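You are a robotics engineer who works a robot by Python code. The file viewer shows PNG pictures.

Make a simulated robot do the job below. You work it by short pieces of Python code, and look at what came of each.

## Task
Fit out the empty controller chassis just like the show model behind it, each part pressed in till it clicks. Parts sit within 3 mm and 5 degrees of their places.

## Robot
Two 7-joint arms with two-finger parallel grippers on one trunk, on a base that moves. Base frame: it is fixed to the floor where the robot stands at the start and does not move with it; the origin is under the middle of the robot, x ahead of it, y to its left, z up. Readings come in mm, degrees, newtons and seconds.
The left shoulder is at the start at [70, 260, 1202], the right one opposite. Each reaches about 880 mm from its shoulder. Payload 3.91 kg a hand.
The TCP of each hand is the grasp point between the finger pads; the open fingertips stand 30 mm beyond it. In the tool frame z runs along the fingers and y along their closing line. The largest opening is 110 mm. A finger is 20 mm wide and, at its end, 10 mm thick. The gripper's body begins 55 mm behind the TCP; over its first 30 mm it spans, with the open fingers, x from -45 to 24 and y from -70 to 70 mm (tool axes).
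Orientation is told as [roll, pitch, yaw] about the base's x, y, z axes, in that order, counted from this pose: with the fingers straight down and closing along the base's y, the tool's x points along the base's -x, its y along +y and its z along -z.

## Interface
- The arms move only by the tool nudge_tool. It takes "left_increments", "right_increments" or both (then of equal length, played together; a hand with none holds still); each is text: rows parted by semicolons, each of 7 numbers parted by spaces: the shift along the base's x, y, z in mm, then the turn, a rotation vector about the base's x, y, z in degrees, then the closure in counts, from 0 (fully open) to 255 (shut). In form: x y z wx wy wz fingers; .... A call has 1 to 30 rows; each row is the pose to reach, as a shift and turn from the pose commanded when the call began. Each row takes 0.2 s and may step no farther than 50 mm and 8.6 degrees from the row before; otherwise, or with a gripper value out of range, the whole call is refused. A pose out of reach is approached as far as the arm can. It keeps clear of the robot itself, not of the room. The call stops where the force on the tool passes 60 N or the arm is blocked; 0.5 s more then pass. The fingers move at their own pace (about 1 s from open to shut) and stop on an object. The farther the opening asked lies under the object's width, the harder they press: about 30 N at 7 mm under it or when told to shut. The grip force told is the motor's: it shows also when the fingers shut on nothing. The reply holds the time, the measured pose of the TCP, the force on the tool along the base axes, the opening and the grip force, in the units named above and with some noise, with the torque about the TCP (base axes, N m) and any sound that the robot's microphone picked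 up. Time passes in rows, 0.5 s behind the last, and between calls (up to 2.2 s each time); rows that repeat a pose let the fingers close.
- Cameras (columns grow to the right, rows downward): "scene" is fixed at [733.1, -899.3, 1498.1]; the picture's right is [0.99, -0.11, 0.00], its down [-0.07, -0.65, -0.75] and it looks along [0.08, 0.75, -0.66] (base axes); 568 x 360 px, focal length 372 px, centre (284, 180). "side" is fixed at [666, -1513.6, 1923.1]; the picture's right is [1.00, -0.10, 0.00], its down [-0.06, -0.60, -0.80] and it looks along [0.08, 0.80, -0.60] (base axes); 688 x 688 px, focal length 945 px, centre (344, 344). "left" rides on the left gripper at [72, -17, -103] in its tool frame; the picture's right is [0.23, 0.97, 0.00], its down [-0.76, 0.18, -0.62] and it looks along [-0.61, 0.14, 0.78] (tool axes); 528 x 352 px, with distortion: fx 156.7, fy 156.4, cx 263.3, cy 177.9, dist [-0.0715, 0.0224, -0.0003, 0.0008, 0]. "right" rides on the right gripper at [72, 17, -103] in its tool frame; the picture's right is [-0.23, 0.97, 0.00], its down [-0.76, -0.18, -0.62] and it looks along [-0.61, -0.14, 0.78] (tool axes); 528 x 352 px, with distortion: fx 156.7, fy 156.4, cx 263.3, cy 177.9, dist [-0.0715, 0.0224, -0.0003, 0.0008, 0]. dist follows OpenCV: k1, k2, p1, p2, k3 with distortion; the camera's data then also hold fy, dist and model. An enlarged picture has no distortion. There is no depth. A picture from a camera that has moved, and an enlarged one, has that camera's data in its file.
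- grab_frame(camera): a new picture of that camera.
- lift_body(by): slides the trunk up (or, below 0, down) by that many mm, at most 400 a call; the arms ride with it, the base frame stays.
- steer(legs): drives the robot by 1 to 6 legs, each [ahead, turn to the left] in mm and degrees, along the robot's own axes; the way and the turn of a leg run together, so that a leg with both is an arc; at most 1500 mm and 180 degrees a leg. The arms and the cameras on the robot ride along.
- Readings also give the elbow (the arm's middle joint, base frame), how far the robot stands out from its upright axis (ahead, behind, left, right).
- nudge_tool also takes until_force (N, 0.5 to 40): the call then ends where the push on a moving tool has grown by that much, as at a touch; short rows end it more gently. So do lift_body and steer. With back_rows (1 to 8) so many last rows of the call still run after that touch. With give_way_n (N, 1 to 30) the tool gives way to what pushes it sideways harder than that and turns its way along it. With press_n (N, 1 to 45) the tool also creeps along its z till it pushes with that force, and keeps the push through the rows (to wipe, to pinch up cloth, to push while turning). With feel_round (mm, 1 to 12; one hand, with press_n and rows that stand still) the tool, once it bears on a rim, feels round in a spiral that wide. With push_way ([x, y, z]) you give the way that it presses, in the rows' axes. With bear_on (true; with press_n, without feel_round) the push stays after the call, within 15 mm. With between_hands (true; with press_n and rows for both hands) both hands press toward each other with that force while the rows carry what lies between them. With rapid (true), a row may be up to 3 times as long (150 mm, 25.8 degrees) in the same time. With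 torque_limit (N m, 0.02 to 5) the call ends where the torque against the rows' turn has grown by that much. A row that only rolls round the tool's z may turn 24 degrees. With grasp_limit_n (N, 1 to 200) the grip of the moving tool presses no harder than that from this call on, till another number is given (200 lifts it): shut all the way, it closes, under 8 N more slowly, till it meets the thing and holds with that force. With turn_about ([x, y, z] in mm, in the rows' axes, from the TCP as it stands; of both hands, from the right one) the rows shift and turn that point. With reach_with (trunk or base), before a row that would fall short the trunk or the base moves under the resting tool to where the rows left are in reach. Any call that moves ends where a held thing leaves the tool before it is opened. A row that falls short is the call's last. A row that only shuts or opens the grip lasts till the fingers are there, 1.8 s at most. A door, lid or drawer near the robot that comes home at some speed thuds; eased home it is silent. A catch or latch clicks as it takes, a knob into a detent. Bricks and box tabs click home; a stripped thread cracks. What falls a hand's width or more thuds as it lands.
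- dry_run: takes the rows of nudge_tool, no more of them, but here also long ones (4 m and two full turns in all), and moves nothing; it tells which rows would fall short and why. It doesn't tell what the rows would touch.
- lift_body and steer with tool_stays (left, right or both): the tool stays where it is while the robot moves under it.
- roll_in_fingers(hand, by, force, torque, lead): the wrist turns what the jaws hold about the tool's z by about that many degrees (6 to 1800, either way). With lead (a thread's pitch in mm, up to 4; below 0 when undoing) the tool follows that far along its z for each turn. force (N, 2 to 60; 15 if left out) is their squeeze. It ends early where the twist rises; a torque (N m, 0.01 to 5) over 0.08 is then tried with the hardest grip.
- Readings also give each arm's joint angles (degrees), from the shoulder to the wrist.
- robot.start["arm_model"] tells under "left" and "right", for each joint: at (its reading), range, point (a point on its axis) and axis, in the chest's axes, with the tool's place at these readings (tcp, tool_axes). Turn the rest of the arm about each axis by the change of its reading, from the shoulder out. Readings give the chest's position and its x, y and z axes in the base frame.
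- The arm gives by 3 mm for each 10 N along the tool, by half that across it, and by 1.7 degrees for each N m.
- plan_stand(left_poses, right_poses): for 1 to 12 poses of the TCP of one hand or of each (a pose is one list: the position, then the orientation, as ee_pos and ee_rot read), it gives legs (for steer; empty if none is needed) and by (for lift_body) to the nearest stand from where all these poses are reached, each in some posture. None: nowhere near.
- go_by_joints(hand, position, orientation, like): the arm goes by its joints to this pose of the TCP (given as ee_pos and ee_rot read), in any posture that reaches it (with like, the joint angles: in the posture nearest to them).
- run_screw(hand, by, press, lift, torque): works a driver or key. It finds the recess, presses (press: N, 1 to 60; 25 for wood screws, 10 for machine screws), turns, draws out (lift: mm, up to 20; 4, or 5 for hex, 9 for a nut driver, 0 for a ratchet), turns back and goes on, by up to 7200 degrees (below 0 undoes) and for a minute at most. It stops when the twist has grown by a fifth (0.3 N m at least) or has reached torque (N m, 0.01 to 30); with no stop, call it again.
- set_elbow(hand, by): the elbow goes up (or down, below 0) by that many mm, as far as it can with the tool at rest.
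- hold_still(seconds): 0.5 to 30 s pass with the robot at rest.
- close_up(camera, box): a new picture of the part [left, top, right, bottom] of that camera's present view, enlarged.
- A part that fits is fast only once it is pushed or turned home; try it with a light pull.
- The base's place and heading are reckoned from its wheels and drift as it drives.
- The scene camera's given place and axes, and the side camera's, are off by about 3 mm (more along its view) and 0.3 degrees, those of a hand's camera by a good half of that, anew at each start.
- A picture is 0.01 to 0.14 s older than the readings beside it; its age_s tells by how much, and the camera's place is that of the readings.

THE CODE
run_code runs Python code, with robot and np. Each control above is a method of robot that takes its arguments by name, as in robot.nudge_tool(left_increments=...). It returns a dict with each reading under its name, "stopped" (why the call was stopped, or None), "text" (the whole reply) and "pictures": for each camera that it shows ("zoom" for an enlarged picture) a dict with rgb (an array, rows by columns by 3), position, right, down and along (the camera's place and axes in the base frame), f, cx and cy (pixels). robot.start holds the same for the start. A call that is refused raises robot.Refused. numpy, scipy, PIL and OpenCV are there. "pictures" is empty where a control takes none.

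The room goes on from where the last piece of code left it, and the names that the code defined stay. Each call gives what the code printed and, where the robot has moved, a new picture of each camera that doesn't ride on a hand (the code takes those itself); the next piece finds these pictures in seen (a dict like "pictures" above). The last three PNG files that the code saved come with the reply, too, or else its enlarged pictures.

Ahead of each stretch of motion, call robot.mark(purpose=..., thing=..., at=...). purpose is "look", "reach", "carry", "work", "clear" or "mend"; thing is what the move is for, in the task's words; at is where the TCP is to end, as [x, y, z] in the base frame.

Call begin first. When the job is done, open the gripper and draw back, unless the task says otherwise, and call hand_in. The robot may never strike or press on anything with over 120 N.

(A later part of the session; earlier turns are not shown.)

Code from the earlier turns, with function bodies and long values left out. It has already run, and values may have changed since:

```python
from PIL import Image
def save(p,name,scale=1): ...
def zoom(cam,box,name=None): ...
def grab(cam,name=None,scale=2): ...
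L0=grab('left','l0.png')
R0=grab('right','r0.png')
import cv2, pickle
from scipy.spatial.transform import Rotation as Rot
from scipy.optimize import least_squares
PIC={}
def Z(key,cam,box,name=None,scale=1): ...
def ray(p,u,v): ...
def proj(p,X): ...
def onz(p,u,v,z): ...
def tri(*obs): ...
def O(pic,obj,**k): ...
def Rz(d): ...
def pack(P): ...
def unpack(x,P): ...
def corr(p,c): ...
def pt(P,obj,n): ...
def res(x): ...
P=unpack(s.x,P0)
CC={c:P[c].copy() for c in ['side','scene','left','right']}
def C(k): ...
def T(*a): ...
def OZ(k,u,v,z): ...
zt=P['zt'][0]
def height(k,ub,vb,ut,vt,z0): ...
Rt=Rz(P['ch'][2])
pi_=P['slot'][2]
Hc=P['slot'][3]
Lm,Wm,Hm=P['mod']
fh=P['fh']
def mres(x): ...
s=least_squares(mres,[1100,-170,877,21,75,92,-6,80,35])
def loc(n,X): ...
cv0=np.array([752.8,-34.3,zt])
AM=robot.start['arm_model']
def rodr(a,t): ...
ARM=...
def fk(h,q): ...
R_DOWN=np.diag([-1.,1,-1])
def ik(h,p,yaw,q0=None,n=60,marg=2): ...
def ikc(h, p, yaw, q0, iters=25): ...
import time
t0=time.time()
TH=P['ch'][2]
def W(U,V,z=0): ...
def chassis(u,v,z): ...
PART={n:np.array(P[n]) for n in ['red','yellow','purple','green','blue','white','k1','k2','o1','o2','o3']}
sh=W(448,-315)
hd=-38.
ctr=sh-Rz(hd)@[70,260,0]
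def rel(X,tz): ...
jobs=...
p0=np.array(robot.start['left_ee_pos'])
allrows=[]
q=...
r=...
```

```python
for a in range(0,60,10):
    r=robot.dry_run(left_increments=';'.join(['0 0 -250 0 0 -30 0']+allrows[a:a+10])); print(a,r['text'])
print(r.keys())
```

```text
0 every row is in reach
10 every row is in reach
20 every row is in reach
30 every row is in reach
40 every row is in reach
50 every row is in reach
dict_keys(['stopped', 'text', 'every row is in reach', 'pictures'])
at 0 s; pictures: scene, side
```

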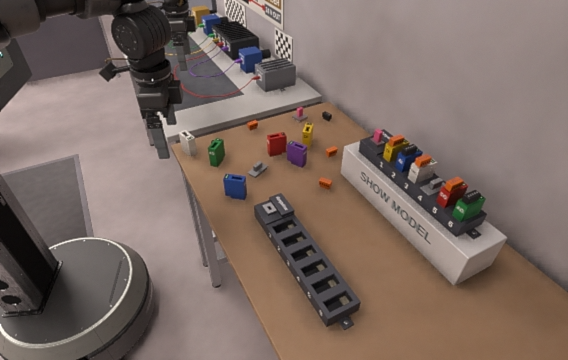

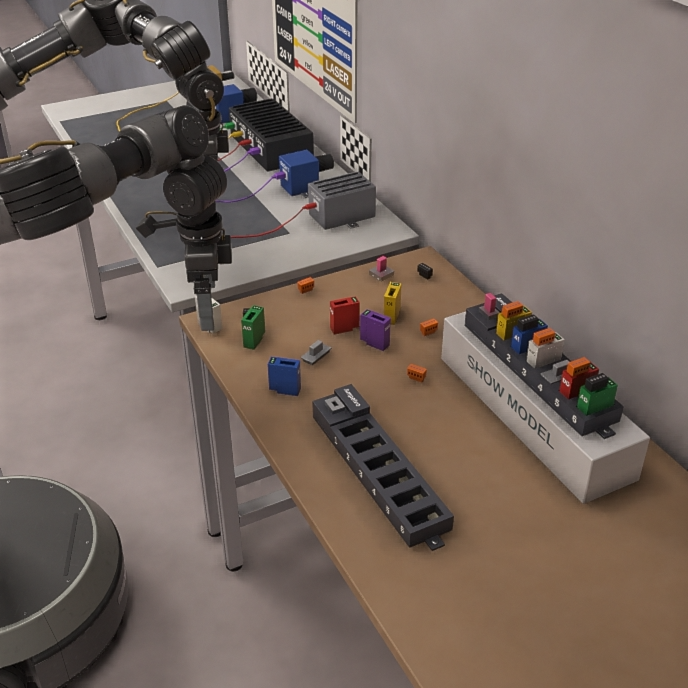

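```python
hd=-40.; ctr=sh-Rz(hd)@[70,260,0]
def arcs(legs):
    x=np.zeros(2);h=0
    for d,t in legs:
        t=np.radians(t); c=d*np.sinc(t/2/np.pi); x=x+c*np.array([np.cos(h+t/2),np.sin(h+t/2)]); h+=t
    return np.r_[x,np.degrees(h)]
s=least_squares(lambda v:arcs([[80,v[0]],[v[1],v[2]]])-[ctr[0],ctr[1],hd],[-45,340,5]); legs=[[80,round(s.x[0],1)],[round(s.x[1]),round(s.x[2],1)]]; print(legs)
robot.mark(purpose='reach',thing='parts of the controller chassis',at=[float(v) for v in ctr+Rz(hd)@p0+[0,0,200]])
r=robot.lift_body(by=200); print(r['text'])
r=robot.steer(legs=[[float(a),float(b)] for a,b in legs]); print(r['text']); LAST=r
L1=grab('left','l0.png')
```

```text
[[80, np.float64(-51.3)], [347, np.float64(11.3)]]
time_s: 3.1
left_ee_pos: [561.5, 196.3, 1264.0]
left_ee_rot: [0.0, 0.0, 0.0]
left_ft_force: [0.6, 0.5, 0.1]
left_moment: [0.0, -0.02, 0.02]
left_width: 109.7
left_finger_force: 0.1
left_joint angles: [113.7, 22.4, -106.0, 89.7, -83.6, 21.8, 155.5]
left_elbow: [404.9, 376.7, 1536.9]
right_ee_pos: [567.3, -237.6, 1281.8]
right_ee_rot: [0.0, 0.1, -0.1]
right_ft_force: [0.3, 0.2, 0.3]
right_moment: [0.0, -0.02, -0.01]
right_width: 110.0
right_finger_force: 0.1
right_joint angles: [117.3, 26.2, -110.0, 88.3, -83.6, 24.5, 149.3]
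right_elbow: [389.1, -400.3, 1553.8]
trunk travel left (down, up): [-912.0, 28.0]
robot x, y, heading: [-3.3, 0.4, -0.3]
stands out: [620.0, 284.0, 451.0, 479.0]
chest position: [1.8, -0.5, 1400.6]
chest axes: [[1.0, 0.0, -0.0007], [0.0, 1.0, 0.0], [0.0007, 0.0, 1.0]]
time_s: 8.4
left_ee_pos: [877.7, -499.6, 1261.5]
left_ee_rot: [0.0, 0.2, -40.0]
left_ft_force: [-0.3, 0.5, -0.4]
left_moment: [0.04, -0.02, -0.01]
left_width: 109.7
left_finger_force: 0.0
left_joint angles: [113.7, 22.4, -105.9, 89.7, -83.7, 21.8, 155.5]
left_elbow: [870.3, -257.2, 1536.4]
right_ee_pos: [603.7, -835.7, 1281.6]
right_ee_rot: [0.0, 0.1, -40.0]
right_ft_force: [0.8, 0.2, -0.4]
right_moment: [-0.01, 0.0, 0.02]
right_width: 110.0
right_finger_force: 0.0
right_joint angles: [117.3, 26.1, -109.9, 88.1, -83.7, 24.6, 149.0]
right_elbow: [361.6, -843.8, 1553.3]
trunk travel left (down, up): [-911.0, 29.0]
robot x, y, heading: [320.1, -284.2, -39.8]
stands out: [623.0, 284.0, 451.0, 479.0]
chest position: [323.1, -287.6, 1400.0]
chest axes: [[0.7664, -0.6424, -0.0018], [0.6424, 0.7664, 0.0001], [0.0013, -0.0012, 1.0]]
at 8 s; pictures: scene, side, l0.png
```

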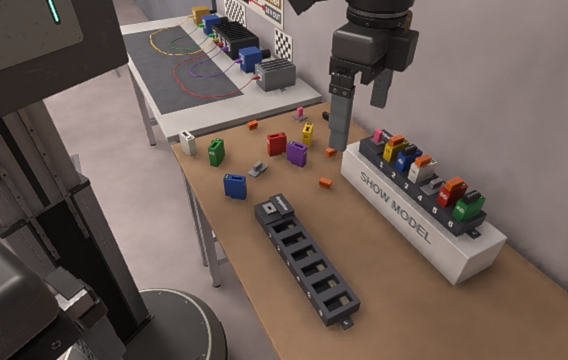

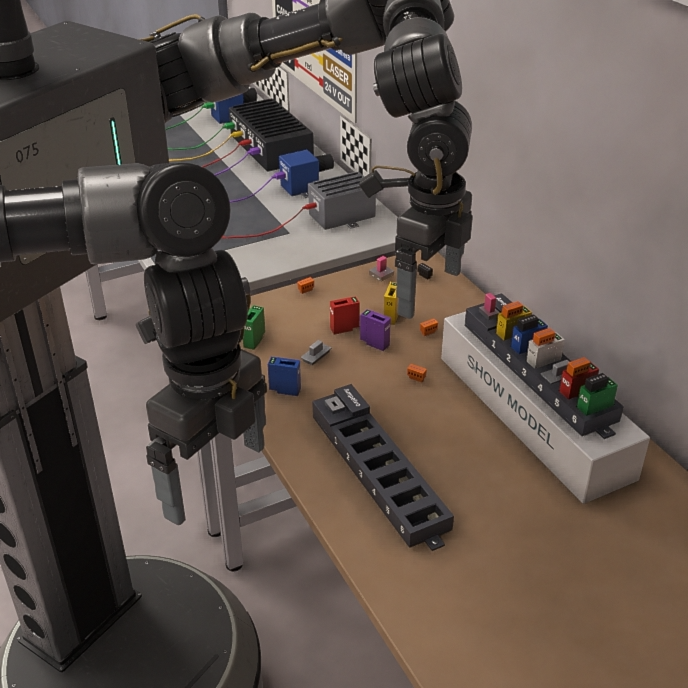

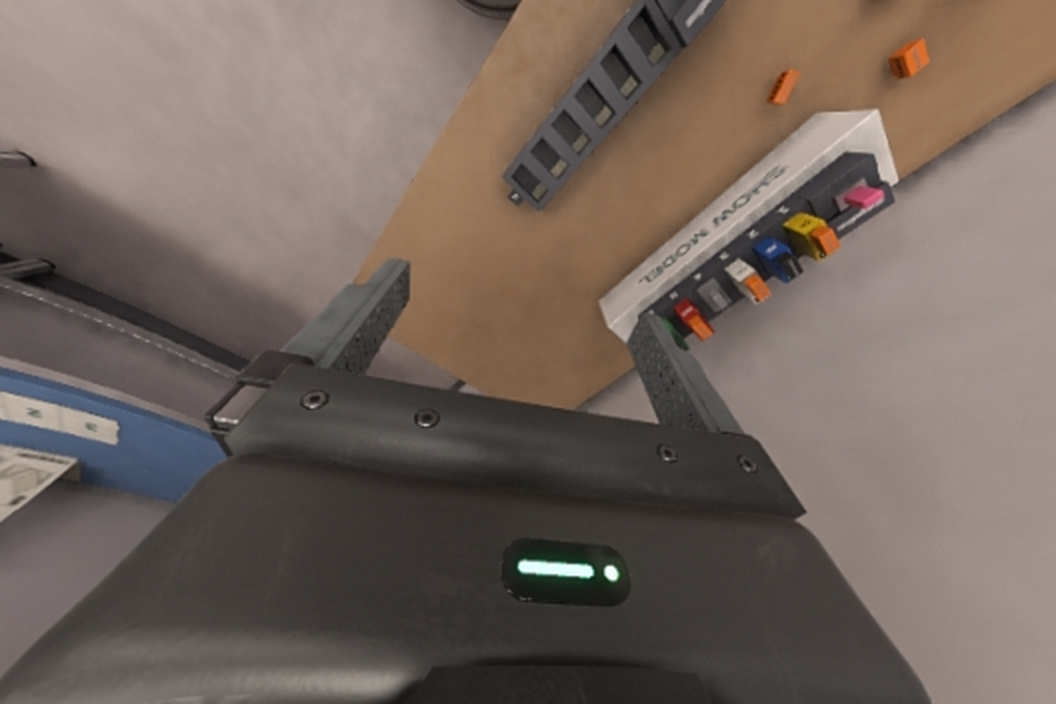

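```python
for i in range(4):
    r=robot.grab_frame(camera='left'); print(r['pictures']['left']['position'],r['pictures']['left']['along']*100,r.get('left_ee_pos'))
print(r['text'])
from scipy.ndimage import map_coordinates, gaussian_filter
def H(R=None,t=(0,0,0)):
    M=np.eye(4); M[:3,:3]=np.eye(3) if R is None else R; M[:3,3]=t; return M
def H6(v): return H(Rot.from_rotvec(np.radians(v[3:6])).as_matrix(),v[:3])
def ap(M,X): return np.asarray(X,float)@M[:3,:3].T+M[:3,3]
inv=np.linalg.inv
def v6(M): return np.r_[M[:3,3],Rot.from_matrix(M[:3,:3]).as_euler('xyz',degrees=True)]
def camH(p):
    M=np.stack([p['right'],p['down'],p['along']],1); U,_,Vt=np.linalg.svd(M); return H(U@Vt,p['position'])
def withH(p,M):
    q=dict(p); q['position']=M[:3,3]; q['right'],q['down'],q['along']=M[:3,:3].T; return q
def rect(u0,u1,v0,v1,z):
    c=[(u0,v0,z),(u1,v0,z),(u1,v1,z),(u0,v1,z)]; return [(c[i],c[(i+1)%4]) for i in range(4)]
def verts(u0,u1,v0,v1,z0,z1): return [((u,v,z0),(u,v,z1)) for u in (u0,u1) for v in (v0,v1)]
def boxe(u0,u1,v0,v1,z0,z1): return rect(u0,u1,v0,v1,z1)+rect(u0,u1,v0,v1,z0)+verts(u0,u1,v0,v1,z0,z1)
GEO={}
a,b=Lm/2,Wm/2; SU=-7.4
GEO['mod']=dict(e=rect(-a,a,-b,b,Hm)+[((-a,v,0),(-a,v,Hm)) for v in(-b,b)]+[((a,v,7),(a,v,Hm)) for v in(-b,b)]+[((-a,v,0),(12,v,0)) for v in(-b,b)]+[((-a,-b,0),(-a,b,0))]+rect(SU-15.2,SU+15.2,-6.15,6.15,Hm)+rect(SU-14.1,SU+14.1,-5.05,5.05,Hm-1.3),
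   b=[(-a,12,-b,b,0,Hm-2),(12,a,-b,b,7,Hm),(-a,12,-b,-6.2,0,Hm),(-a,12,6.2,b,0,Hm),(-a,SU-15.2,-b,b,0,Hm)])
e=[]; vend=-5*pi_-23.06
for i in range(6): e+=rect(-29.66,29.66,-i*pi_-13.65,-i*pi_+13.65,Hc)+rect(-28.15,28.15,-i*pi_-12.15,-i*pi_+12.15,Hc-2)
e+=[((-39.8,vend,Hc),(-39.8,23,Hc)),((39.9,vend,Hc),(39.9,23,Hc)),((-39.8,vend,Hc),(39.9,vend,Hc))]+rect(fh[0]-12,fh[0]+12,fh[1]-16,fh[1]+16,fh[4])
GEO['ch']=dict(e=e,b=[(-39.8,39.9,vend,23,0,Hc-3),(-39.8,39.9,23,96,0,38),(3,39.9,23,96,0,48),(fh[0]-12,fh[0]+12,fh[1]-16,fh[1]+16,0,fh[4])])
GEO['plug']=dict(e=boxe(-16.7,16.7,-7.7,7.7,7.6,25.6)+rect(-13.7,13.7,-4.7,4.7,0)+verts(-13.7,13.7,-4.7,4.7,0,7.4),b=[(-16.7,16.7,-7.7,7.7,7.6,25.6),(-13.7,13.7,-4.7,4.7,0,8)])
GEO['cover']=dict(e=rect(-30.4,30.4,-14.4,14.4,9.6)+rect(-27.5,27.5,-11.7,11.7,0)+verts(-27.5,27.5,-11.7,11.7,0,7),b=[(-30.4,30.4,-14.4,14.4,7.4,9.6),(-27.5,27.5,-11.7,11.7,0,8),(-15,15,-6,6,9,28)])
GEO['fuse']=dict(e=boxe(-9.4,9.4,-5.3,5.3,12,42),b=[(-9.4,9.4,-5.3,5.3,12,42)])
KIND={n:'mod' for n in ['red','yellow','purple','green','blue','white']}; KIND.update({n:'plug' for n in ['k1','k2','o1','o2','o3']}); KIND.update(ch='ch',cover='cover',fuse='fuse')
POSE={n:H(Rz(q[2]),[q[0],q[1],zt]) for n,q in PART.items()}; POSE['ch']=H(Rt,[P['ch'][0],P['ch'][1],zt])
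def gripboxes(w): return [(-11,11,w/2-.5,w/2+12,-55,31),(-11,11,-w/2-12,-w/2+.5,-55,31),(-12,12,w/2,w/2+19,-55,10),(-12,12,-w/2-19,-w/2,-55,10),(-26,26,-72,72,-140,-53),(-47,26,-40,40,-140,-70),(-50,50,-50,50,-330,-130),(52,92,-37,3,-135,-106)]
def hidden(o,X,occ):
    h=np.zeros(len(X),bool)
    for M,bs in occ:
        Mi=inv(M); ol=ap(Mi,o); D=ap(Mi,X)-ol; D[np.abs(D)<1e-9]=1e-9
        for bx in bs:
            lo=np.array(bx[0::2])+.25; hi=np.array(bx[1::2])-.25
            t1=(lo-ol)/D;t2=(hi-ol)/D; tn=np.minimum(t1,t2).max(1); tf=np.maximum(t1,t2).min(1)
            h|=(tn<tf)&(tn<1)&(tf>0)
    return h
def samples(kind,step=2.5):
    X=[];Tn=[]
    for a_,b_ in GEO[kind]['e']:
        a_=np.array(a_,float);b_=np.array(b_,float);L=np.linalg.norm(b_-a_); n=max(1,int((L-3)/step))
        for s_ in np.linspace(1.5,L-1.5,n+1): X.append(a_+(b_-a_)*s_/L); Tn.append((b_-a_)/L)
    return np.array(X),np.array(Tn)
def occl(poses,tool=None,w=110):
    o=[(M,GEO[KIND[n]]['b']) for n,M in poses.items()]
    if tool is not None: o.append((tool,gripboxes(w)))
    return o
def overlay(p,poses,name,scale=2,tool=None,w=110,names=None):
    im=cv2.resize(np.asarray(p['rgb']).astype(np.uint8),None,fx=scale,fy=scale,interpolation=cv2.INTER_CUBIC)
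    im=(255*(im/255.)**.75).astype(np.uint8); occ=occl(poses,tool,w)
    for n in (names or poses):
        X=ap(poses[n],samples(KIND[n],2)[0]); X=X[(X-p['position'])@p['along']>20]
        if not len(X): continue
        X=X[~hidden(p['position'],X,occ)]
        if not len(X): continue
        for u,v in proj(p,X)*scale-.5:
            if 0<=u<im.shape[1] and 0<=v<im.shape[0]: cv2.circle(im,(int(round(u*16)),int(round(v*16))),12,(0,255,255),-1,cv2.LINE_AA,4)
    if name: Image.fromarray(im).save(name)
    return im
Z('lD','left',[235,0,385,110])
overlay(C('lD'),POSE,'z1.png')
Z('lE','left',[360,0,480,80])
overlay(C('lE'),POSE,'z2.png');
```

```text
[ 811.1 -465.7 1366. ] [ 55.47 -27.98 -78.36] None
[ 811.1 -465.7 1366. ] [ 55.47 -27.98 -78.36] None
[ 811.1 -465.7 1366. ] [ 55.47 -27.98 -78.36] None
[ 811.1 -465.7 1366. ] [ 55.47 -27.98 -78.36] None
taken
at 8 s; pictures: z1.png, z2.png
```

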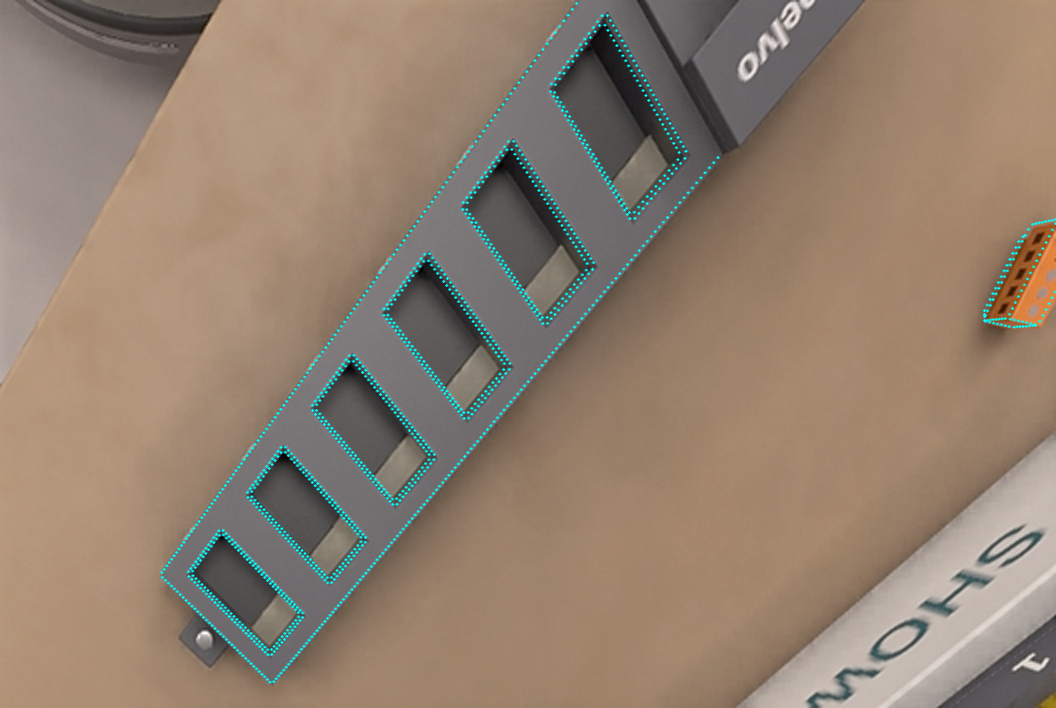

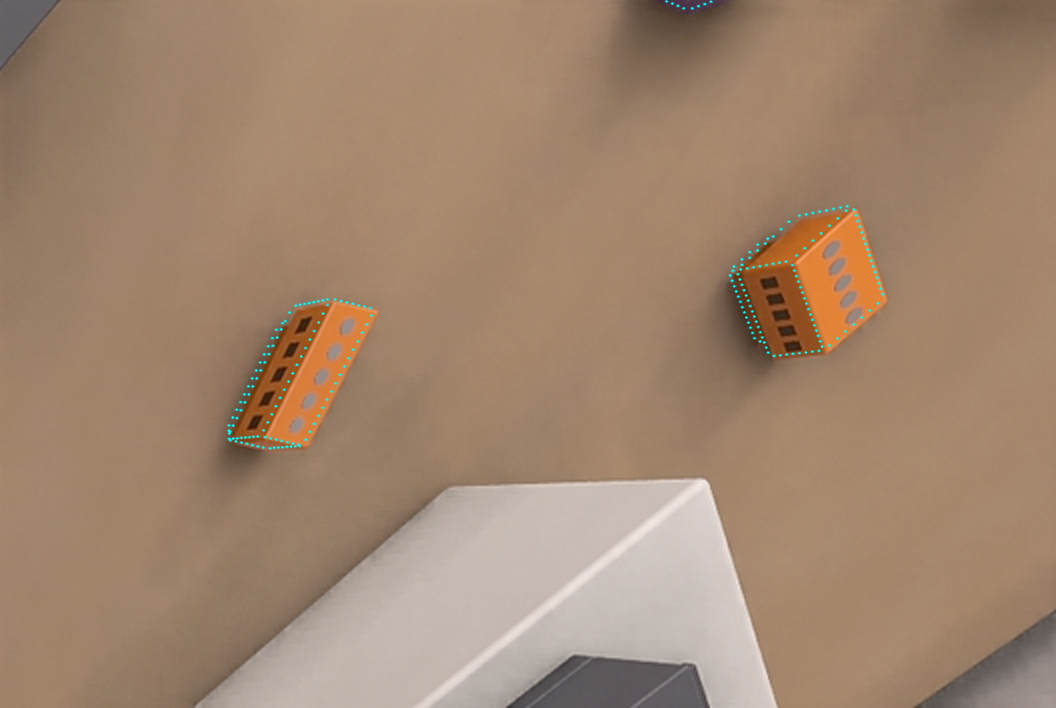

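```python
from scipy.interpolate import BSpline
ST=dict(p=np.array([877.5,-499.3,1262.8]),R=Rz(-40.0),g=0.)
LOG=[]
def cnt(w): return float(np.clip(255*(1-w/110),0,255))
def show(r):
    ks=['time_s','left_ee_pos','left_ee_rot','left_ft_force','left_moment','left_width','left_finger_force','left_joint angles']
    skip=('right_','trunk travel','robot x','stands out','chest','left_elbow')
    print(' | '.join(l.replace('left_','') for l in r['text'].split('\n') if not l.startswith(skip)),'| chest z',r['chest position'][2],'| STOP:',r['stopped'])
def send(rows,**k):
    # rows: absolute (p,R,g)
    global LAST
    txt=';'.join(' '.join('%.2f'%v for v in [*(p-ST['p']),*np.degrees(Rot.from_matrix(R@ST['R'].T).as_rotvec())])+' %d'%round(g) for p,R,g in rows)
    if k.pop('dry',False): print(robot.dry_run(left_increments=txt)['text']); return
    r=robot.nudge_tool(left_increments=txt,**k); LAST=r
    ST['p'],ST['R'],ST['g']=np.array(rows[-1][0]),rows[-1][1],rows[-1][2]
    LOG.append((ST['p'].copy(),ST['R'].copy(),{a:b for a,b in r.items() if a!='pictures'})); show(r); return r
def curve(pts,rad):
    pts=[np.array(p,float) for p in pts]; out=[pts[0]]
    for i in range(1,len(pts)-1):
        a,b,c=pts[i-1:i+2]; la,lc=np.linalg.norm(a-b),np.linalg.norm(c-b)
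        r1=min(rad,la*(.7 if i==1 else .5)); r2=min(rad,lc*(.7 if i==len(pts)-2 else .5))
        s_,e_=b+(a-b)/la*r1,b+(c-b)/lc*r2
        out+=[(1-t)**2*s_+2*t*(1-t)*b+t*t*e_ for t in np.linspace(0,1,15)]
    out.append(pts[-1]); out=np.array(out); s=np.r_[0,np.cumsum(np.linalg.norm(np.diff(out,axis=0),axis=1))]
    return out,s
def plan(pts,R=None,g=None,rad=40,v=42,acc=14,turn=(0,0),gr=(0,0)):
    out,s=curve([ST['p']]+list(pts),rad); L=s[-1]; R=ST['R'] if R is None else (Rz(R) if np.isscalar(R) else R); g=ST['g'] if g is None else g
    rv=Rot.from_matrix(R@ST['R'].T).as_rotvec(); ang=np.degrees(np.linalg.norm(rv))
    S=np.linspace(0,L,600); fr=lambda S,t:np.clip((S-t[0])/max(L-t[0]-t[1],1e-6),0,1)
    f=fr(S,turn); vm=np.minimum(v,8.2/np.maximum(np.gradient(f*ang,S),1e-6)); vm[0]=vm[-1]=min(2,vm[0]); ds=S[1]
    for i in range(1,600): vm[i]=min(vm[i],np.sqrt(vm[i-1]**2+2*acc*ds))
    for i in range(598,-1,-1): vm[i]=min(vm[i],np.sqrt(vm[i+1]**2+2*acc*.6*ds))
    t=np.r_[0,np.cumsum(ds*2/(vm[1:]+vm[:-1]))]; n=int(np.ceil(t[-1])); Sn=np.interp(np.arange(1,n+1)*t[-1]/n,t,S)
    return [(np.array([np.interp(x,s,out[:,j]) for j in range(3)]),Rot.from_rotvec(rv*fr(x,turn)).as_matrix()@ST['R'],ST['g']+(g-ST['g'])*fr(x,gr)) for x in Sn]
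def run(rows,**k):
    while rows:
        n=len(rows) if len(rows)<=30 else (len(rows)+1)//2
        r=send(rows[:n],**k); rows=rows[n:]
        if r is None or r['stopped']: break
    return r
def mark(pu,th,at): robot.mark(purpose=pu,thing=th,at=[round(float(v),1) for v in at])
def toolH(r=None):
    r=r or LAST; return H(Rot.from_euler('xyz',r['left_ee_rot'],degrees=True).as_matrix()@R_DOWN,r['left_ee_pos'])
rows=plan([[918,225,925],[920,250.3,871]],R=-144.5,g=cnt(34),rad=80,v=48,turn=(0,40),gr=(300,40)); print(len(rows))
send(rows,dry=True)
mark('reach','pink fuse',[920,250,831])
r=run(rows)
L1=grab('left','l0.png'); print(v6(inv(toolH())@camH(L1)))
Z('s1','side',[330,190,445,305]); overlay(C('s1'),POSE,'z1.png',1.5,toolH(),34);
```

```text
23
every row is in reach
time_s: 13.4 | ee_pos: [920.0, 250.1, 871.8] | ee_rot: [0.0, -0.1, -144.2] | ft_force: [-0.6, 0.2, -0.2] | moment: [0.03, 0.02, 0.0] | width: 34.2 | finger_force: 0.1 | joint angles: [40.0, 81.2, -133.4, 56.9, 3.2, 26.4, -6.9] | left joints allow a turn about the tool's z of: [170.0, -190.0] | chest z 1401.6 | STOP: None
[  72.96  -19.01 -103.03  -38.53   -0.12   76.98]
at 13 s; pictures: scene, side, l0.png, z1.png
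```

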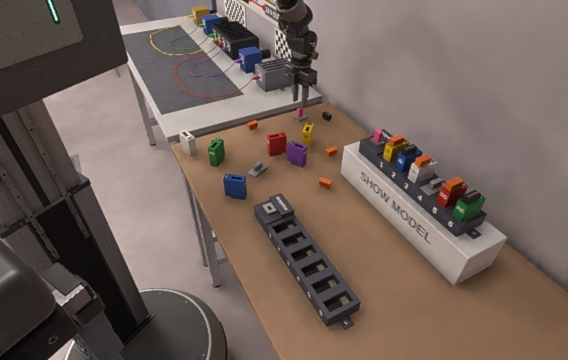

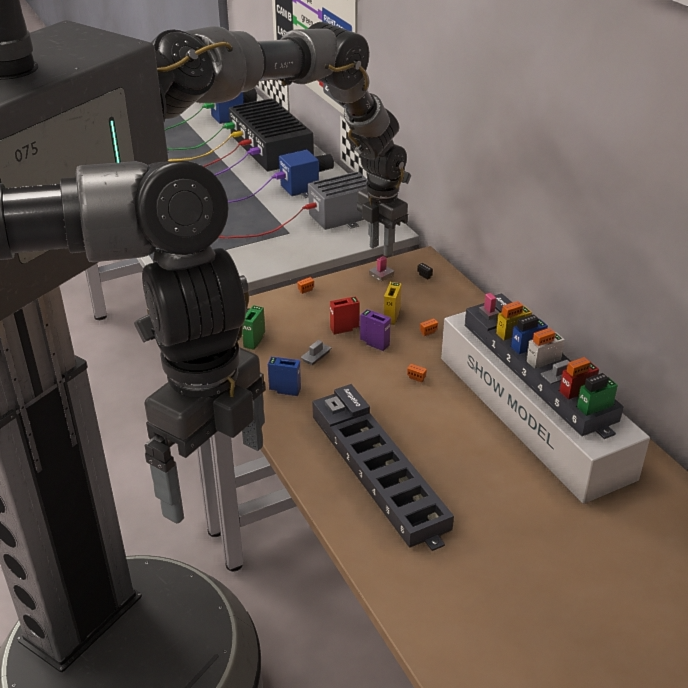

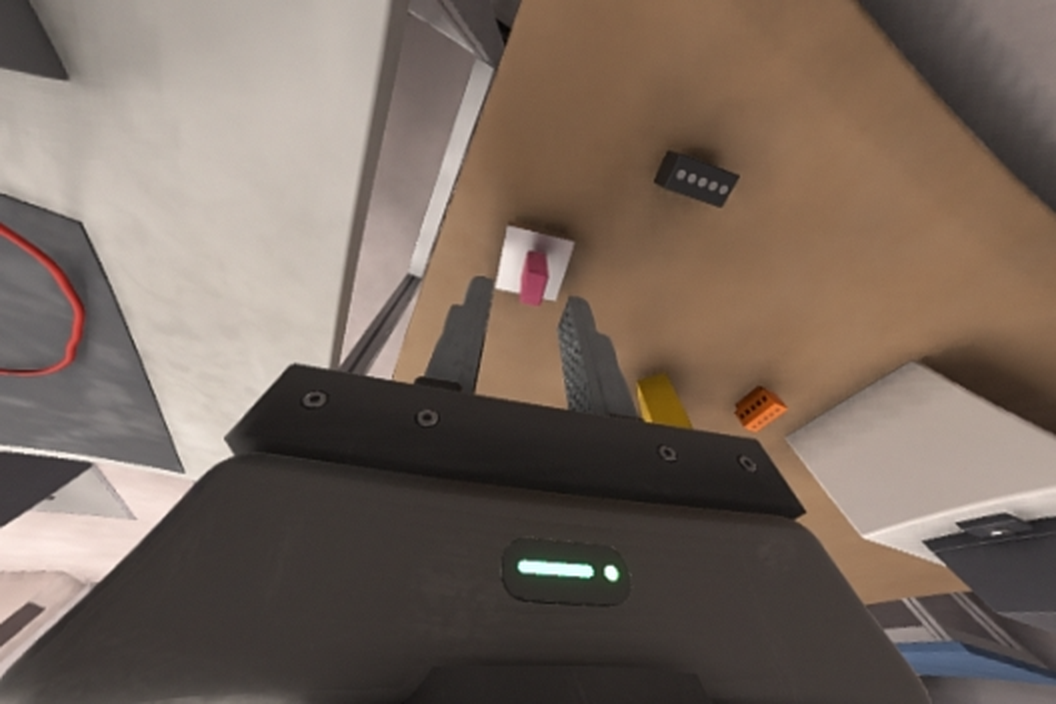

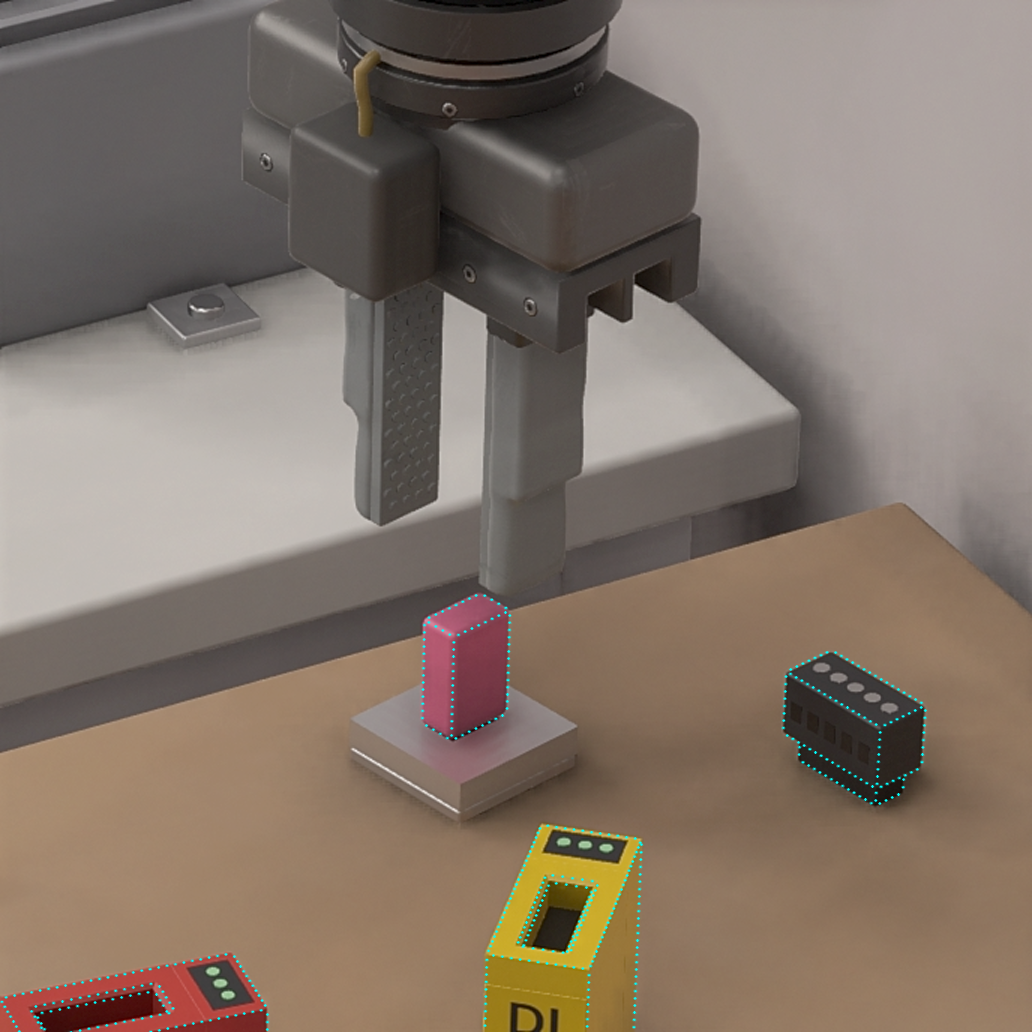

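```python
MOUNT=H(R_DOWN.T@camH(L0)[:3,:3],[72,-17,-103])
def tool_from(p): return camH(p)@inv(MOUNT)
print(v6(tool_from(L1)@H(R_DOWN)),v6(tool_from(L0)@H(R_DOWN)),v6(tool_from(PIC['lD'])@H(R_DOWN)))
def fingers(w): 
    e=[]
    for s_ in(-1,1): e+=[((x,s_*w/2,-40),(x,s_*w/2,30)) for x in(-10,10)]+[((-10,s_*w/2,30),(10,s_*w/2,30))]
    GEO['fing']=dict(e=e,b=[]); KIND['fing']='fing'
fingers(34.1)
Z('l1','left',[215,100,325,173],'z1.png',2)
overlay(C('l1'),{**POSE,'fing':tool_from(L1)},'z2.png',2)
overlay(C('s1'),{**POSE,'fing':tool_from(L1)},'z3.png',1.5);
Z('l2','left',[300,55,400,122]);
```

```text
[ 919.36  252.56  871.79   -0.13   -0.11 -144.3 ] [ 560.7  195.1 1062.1    0.     0.     0. ] [ 877.01 -498.73 1262.81   -0.03    0.14  -39.91]
at 13 s; pictures: z1.png, z2.png, z3.png
```

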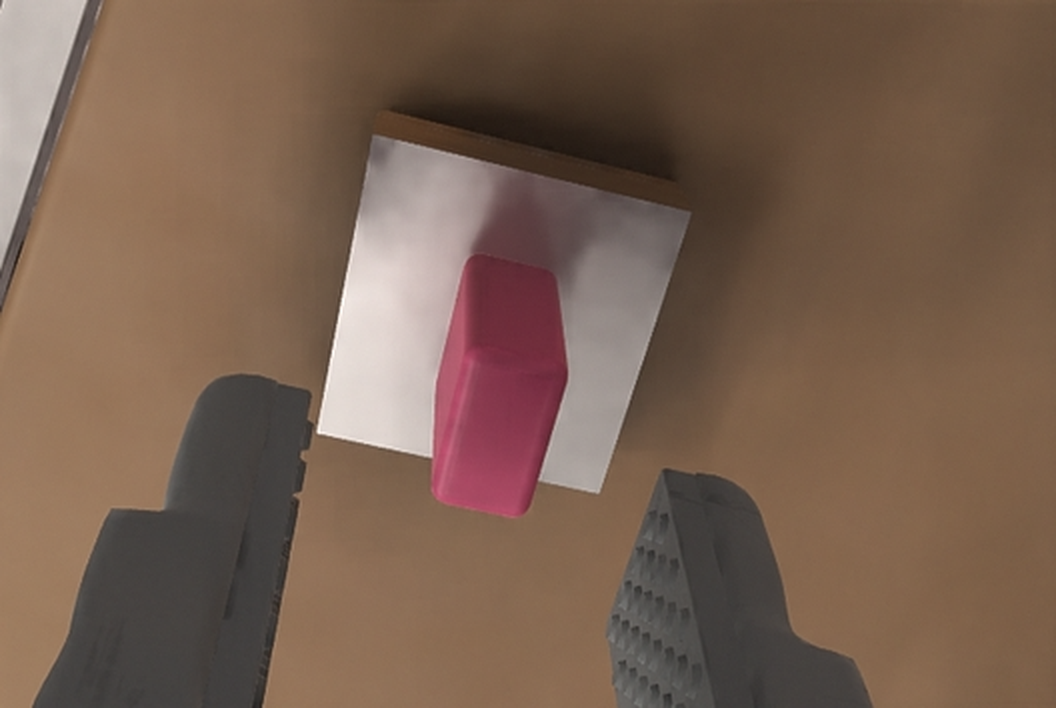

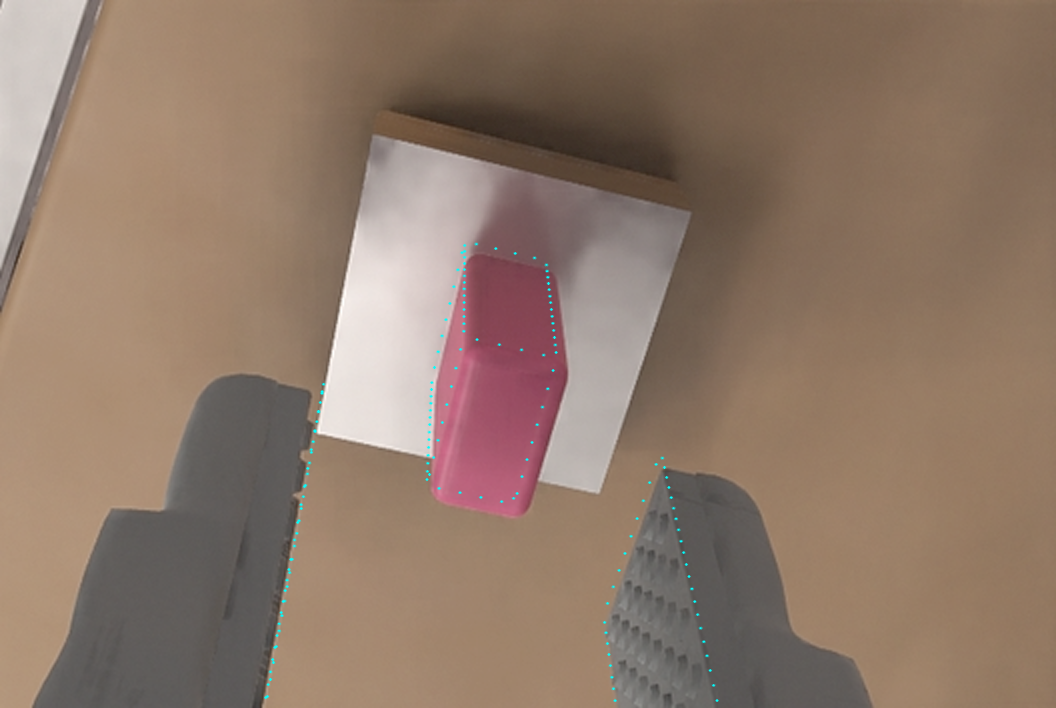

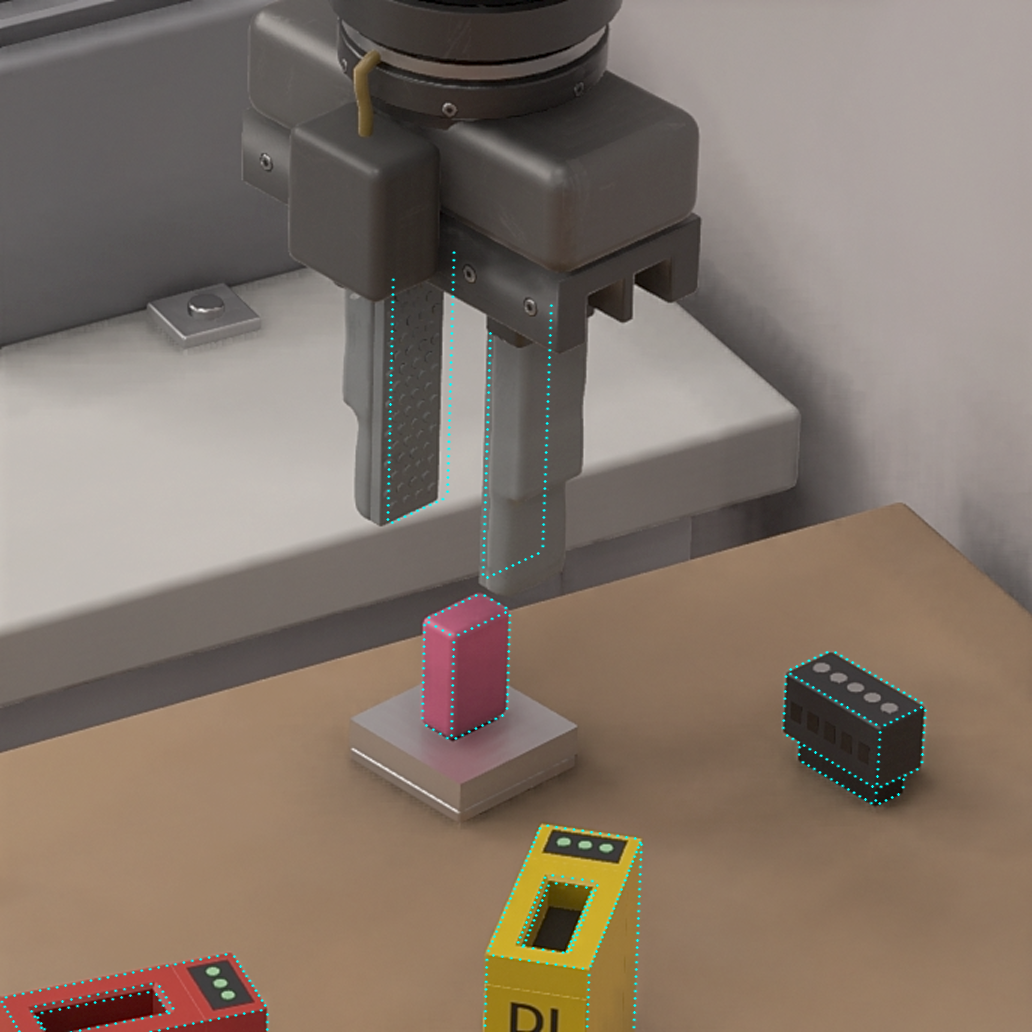

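```python
save(PIC['l2'],'z1.png',2)
def edgepts(p,M,kind,occ,win,sig=0.9,step=2.5,thr=3.0):
    Xl,Tl=samples(kind,step); X=ap(M,Xl); ok=((X-p['position'])@p['along']>20)&~hidden(p['position'],X,occ)
    Xl,Tl,X=Xl[ok],Tl[ok],X[ok]
    if not len(X): return None
    uv=proj(p,X); t=proj(p,X+Tl@M[:3,:3].T)-uv; tl=np.linalg.norm(t,axis=1); t/=tl[:,None]+1e-9; n=np.stack([-t[:,1],t[:,0]],1)
    pxmm=p['f']/((X-p['position'])@p['along']).mean(); wpx=max(2.,win*pxmm)
    h,w=p['rgb'].shape[:2]; ok=(uv[:,0]>wpx+2)&(uv[:,0]<w-wpx-2)&(uv[:,1]>wpx+2)&(uv[:,1]<h-wpx-2)&(tl>.15*pxmm)
    Xl,uv,t,n=Xl[ok],uv[ok],t[ok],n[ok]
    if not len(Xl): return None
    key=id(p['rgb'])
    if key not in SM: SM[key]=(p['rgb'],[gaussian_filter(16*np.sqrt(p['rgb'][...,c].astype(float)+8),sig) for c in range(3)])
    ds=np.arange(-wpx-1,wpx+1.01,.5); ts=np.linspace(-1,1,5)*max(1.5,step*pxmm*.4)
    Q=uv[:,None,None]+n[:,None,None]*ds[None,:,None,None]+t[:,None,None]*ts[None,None,:,None]-.5
    pr=np.stack([map_coordinates(c,[Q[...,1],Q[...,0]],order=1,mode='nearest').mean(2) for c in SM[key][1]],-1)
    g=np.linalg.norm(pr[:,2:]-pr[:,:-2],axis=2); d=ds[1:-1]
    pk=(g[:,1:-1]>=g[:,2:])&(g[:,1:-1]>g[:,:-2])&(g[:,1:-1]>thr)
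    sc=np.where(pk,np.sqrt(g[:,1:-1])*np.exp(-.5*(d[1:-1]/(wpx*.6))**2),0); j=sc.argmax(1)+1; ok=sc.max(1)>0; i=np.arange(len(j))
    off=d[j]+.5*.5*(g[i,j-1]-g[i,j+1])/(g[i,j-1]-2*g[i,j]+g[i,j+1]-1e-9)
    return Xl[ok],(uv+n*off[:,None])[ok],n[ok],pxmm
SM={}
T0=tool_from(L1)
def tres(x):
    Tt=T0@H6(x[:6]); Cm=Tt@MOUNT@H6(x[6:12]); st=H(Rz(x[14]),[x[12],x[13],zt]); a,hz,tip,hw,dw=x[15:20]
    l1=withH(PIC['l1'],Cm); l2=withH(PIC['l2'],Cm); s1=C('s1'); w=17.05+dw; lB=withH(PIC['lB'],Cm)
    L=[(l1,2,st,(a,a,hz),(372,135)),(l1,2,st,(a,-a,hz),(691,212)),(l1,2,st,(-a,-a,hz),(599,493)),(l1,2,st,(-a,a,hz),(316,432)),
       (s1,1.5,st,(-a,a,hz),(351,720)),(s1,1.5,st,(-a,-a,hz),(461,783)),(s1,1.5,st,(a,-a,hz),(578,728)),
       (C('rB'),2,st,(-a,a,hz),(831,317)),(C('rB'),2,st,(a,a,hz),(864,381)),(C('rB'),2,st,(a,-a,hz),(723,450)),(C('rB'),2,st,(-a,-a,hz),(687,388)),
       (l1,2,Tt,(hw,-w,tip),(311,390)),(l1,2,Tt,(hw,w,tip),(664,468)),(l1,2,Tt,(-hw,w,tip),(607,635)),(lB,2,Tt,(-hw,-54.85-dw,tip),(299,180)),
       (s1,1.5,Tt,(-hw,-w,tip),(382,526)),(s1,1.5,Tt,(hw,-w,tip),(438,499)),(s1,1.5,Tt,(-hw,w,tip),(479,584))]
    r=[(proj(p,ap(M,X))[0]-(np.array(uv)+.5)/s_)/.8 for p,s_,M,X,uv in L]
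    return np.concatenate(r+[x[:6]/[2,2,2,.15,.15,.15],(x[6:12]-CC['left'])/[1.3,1.2,1.5,.1,.1,.1],[(tip-30)/.5,(hw-10)/.5,dw/.7]])
s=least_squares(tres,np.r_[np.zeros(6),CC['left'],920,250,36,20,11,30,10,0]); x=s.x
print('tool corr',x[:6],'mount',x[6:12],'stand',x[12:17],'finger',x[17:]); print(s.fun)
Tt=T0@H6(x[:6]); print('true tool',v6(Tt@H(R_DOWN)))
```

```text
tool corr [-1.   -0.75  1.13 -0.02  0.    0.05] mount [-0.13 -0.46  0.66  0.24 -0.01 -0.3 ] stand [920.01 249.78  35.73  19.91  10.88] finger [29.83  9.88  0.75]
[ 0.64 -0.53 -0.28  0.14 -0.47  0.08  0.37  0.17  0.04 -0.81 -0.28  1.1  -0.11 -1.27 -0.73 -0.96  0.14 -0.32  0.45 -0.24 -0.59  0.78  0.15  0.31
  0.33  0.25 -0.07 -3.23 -0.51  1.98 -1.25  0.36  1.22  0.    0.59 -0.2  -0.5  -0.37  0.56 -0.12  0.03  0.34  0.33 -1.2   0.68  0.57  0.2  -1.67
 -0.35 -0.23  1.08]
true tool [ 918.11  252.59  870.67   -0.11   -0.1  -144.35]
at 13 s; pictures: z1.png
```

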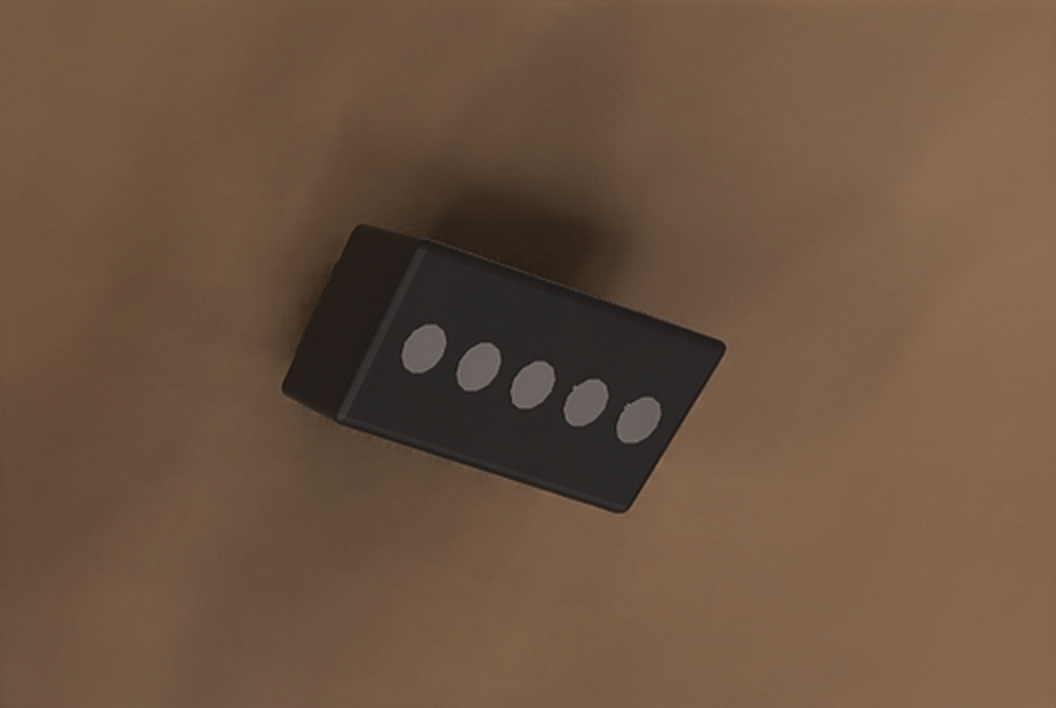

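```python
CC['left0']=CC['left'].copy(); CC['left']=x[6:12].copy()
POSE['fuse']=H(Rz(35.7),[920.0,249.8,zt])
OFF=ST['p']-Tt[:3,3]; print('cmd - true',OFF)
g=np.array([920.0,249.8,831.])+OFF
rows=plan([g+[0,0,22],g],g=cnt(24),rad=10,v=14,acc=7)
rows+=[(g,rows[-1][1],255)]
r=run(rows)
def now():
    p=grab('left'); Tc=tool_from(p); print('cam-tool',v6(Tc@H(R_DOWN)),'cmd',ST['p'],Rot.from_matrix(ST['R']).as_euler('xyz',degrees=True)); return Tc
Tc=now()
Z('l1','left',[215,105,325,178],'z1.png',2); Z('s1','side',[330,200,445,315],'z2.png',1.5);
```

```text
cmd - true [ 1.89 -2.29  0.33]
time_s: 15.7 | ee_pos: [920.3, 248.3, 832.0] | ee_rot: [0.1, 0.0, -144.2] | ft_force: [-0.2, -0.1, -0.5] | moment: [0.03, 0.0, -0.01] | width: 11.0 | finger_force: 29.6 | joint angles: [24.3, 73.8, -122.5, 45.8, 8.1, 29.1, -1.7] | left joints allow a turn about the tool's z of: [180.0, -260.0] | chest z 1401.4 | STOP: None
cam-tool [ 922.16  250.2   831.14    0.08    0.07 -144.38] cmd [921.89 247.51 831.33] [   0.     0.  -144.5]
at 16 s; pictures: scene, side, z1.png, z2.png
```

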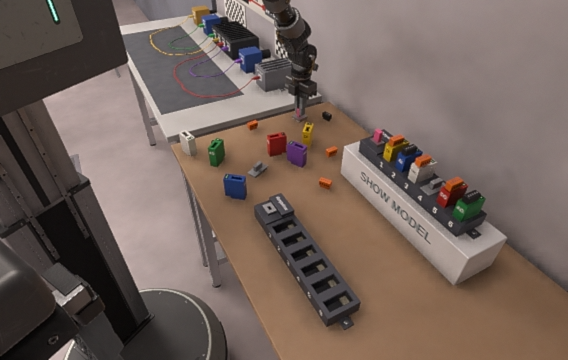

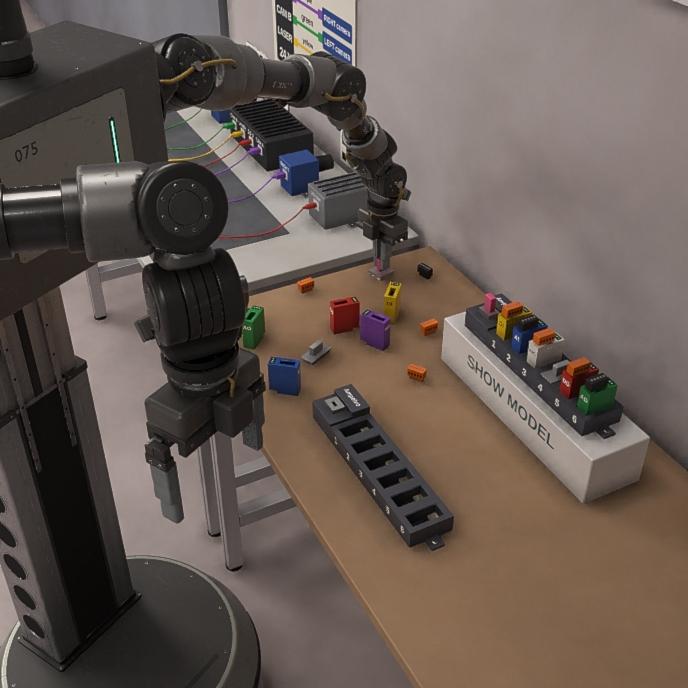

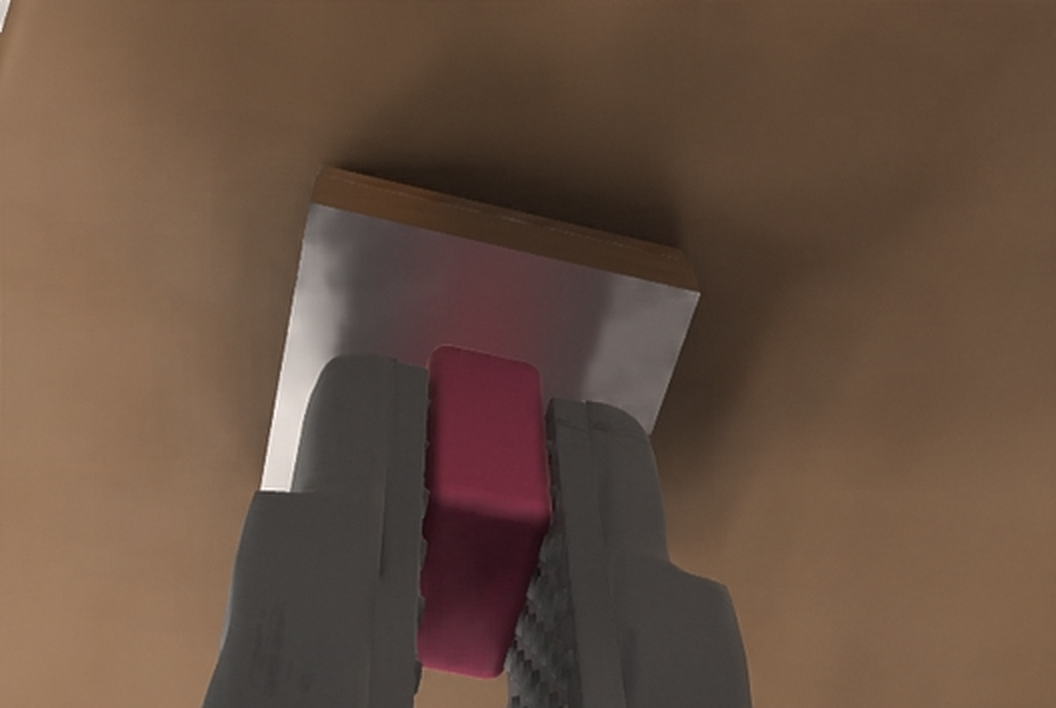

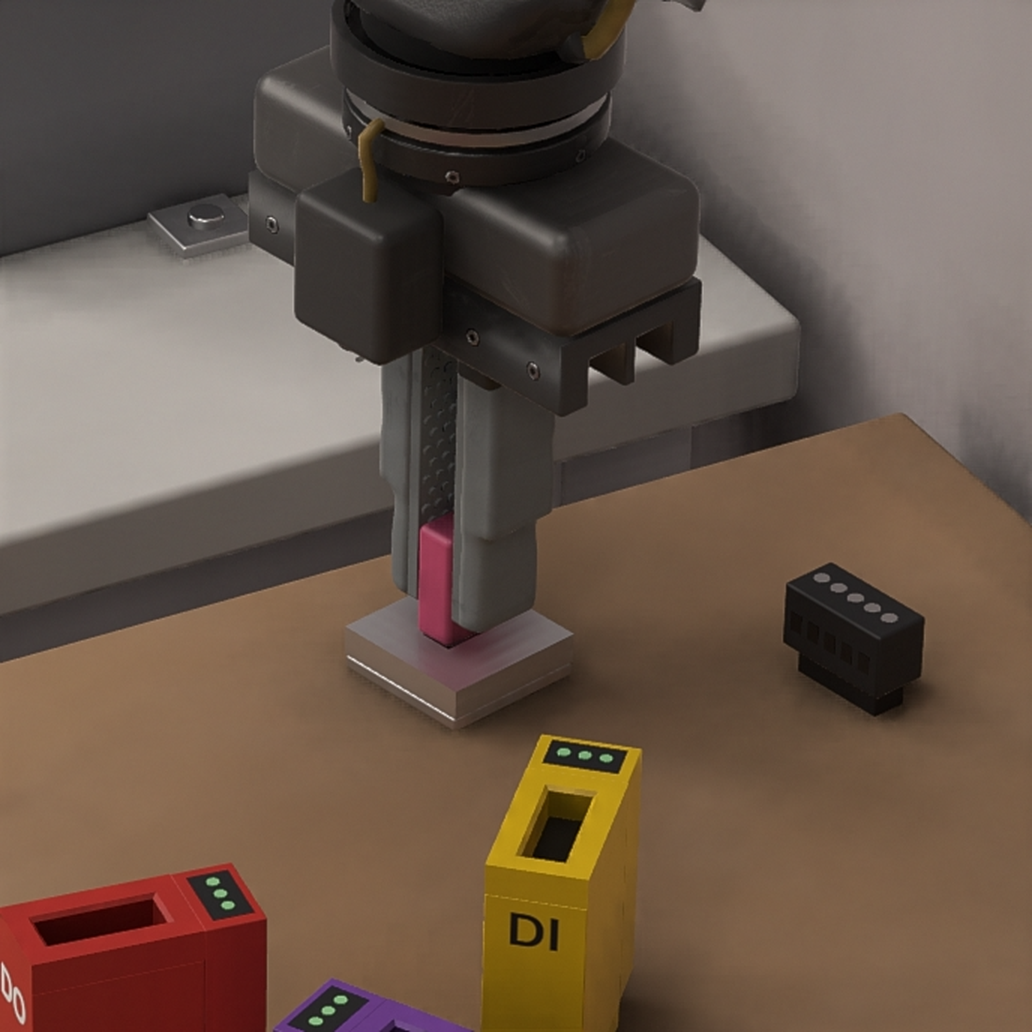

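```python
FH=chassis(fh[0],fh[1],fh[4]); print(FH)
mark('carry','pink fuse',FH+[0,0,41])
r=run(plan([ST['p']+[0,0,55]],v=16,acc=5))
Tc=now()
Z('l1','left',[215,105,325,178],'z1.png',2); Z('s1','side',[330,190,445,305],'z2.png',1.5);
```

```text
[ 771.54 -236.85  827.31]
time_s: 17.4 | ee_pos: [921.0, 248.9, 887.4] | ee_rot: [0.1, 0.0, -144.2] | ft_force: [-0.5, -0.5, -0.3] | moment: [0.01, 0.02, 0.0] | width: 11.0 | finger_force: 29.6 | joint angles: [38.3, 84.8, -124.2, 60.3, -4.6, 25.5, -13.4] | left joints allow a turn about the tool's z of: [160.0, -190.0] | chest z 1401.4 | STOP: None
cam-tool [ 921.8   249.78  888.08    0.      0.02 -144.28] cmd [921.89 247.51 886.33] [   0.     0.  -144.5]
at 17 s; pictures: scene, side, z1.png, z2.png
```

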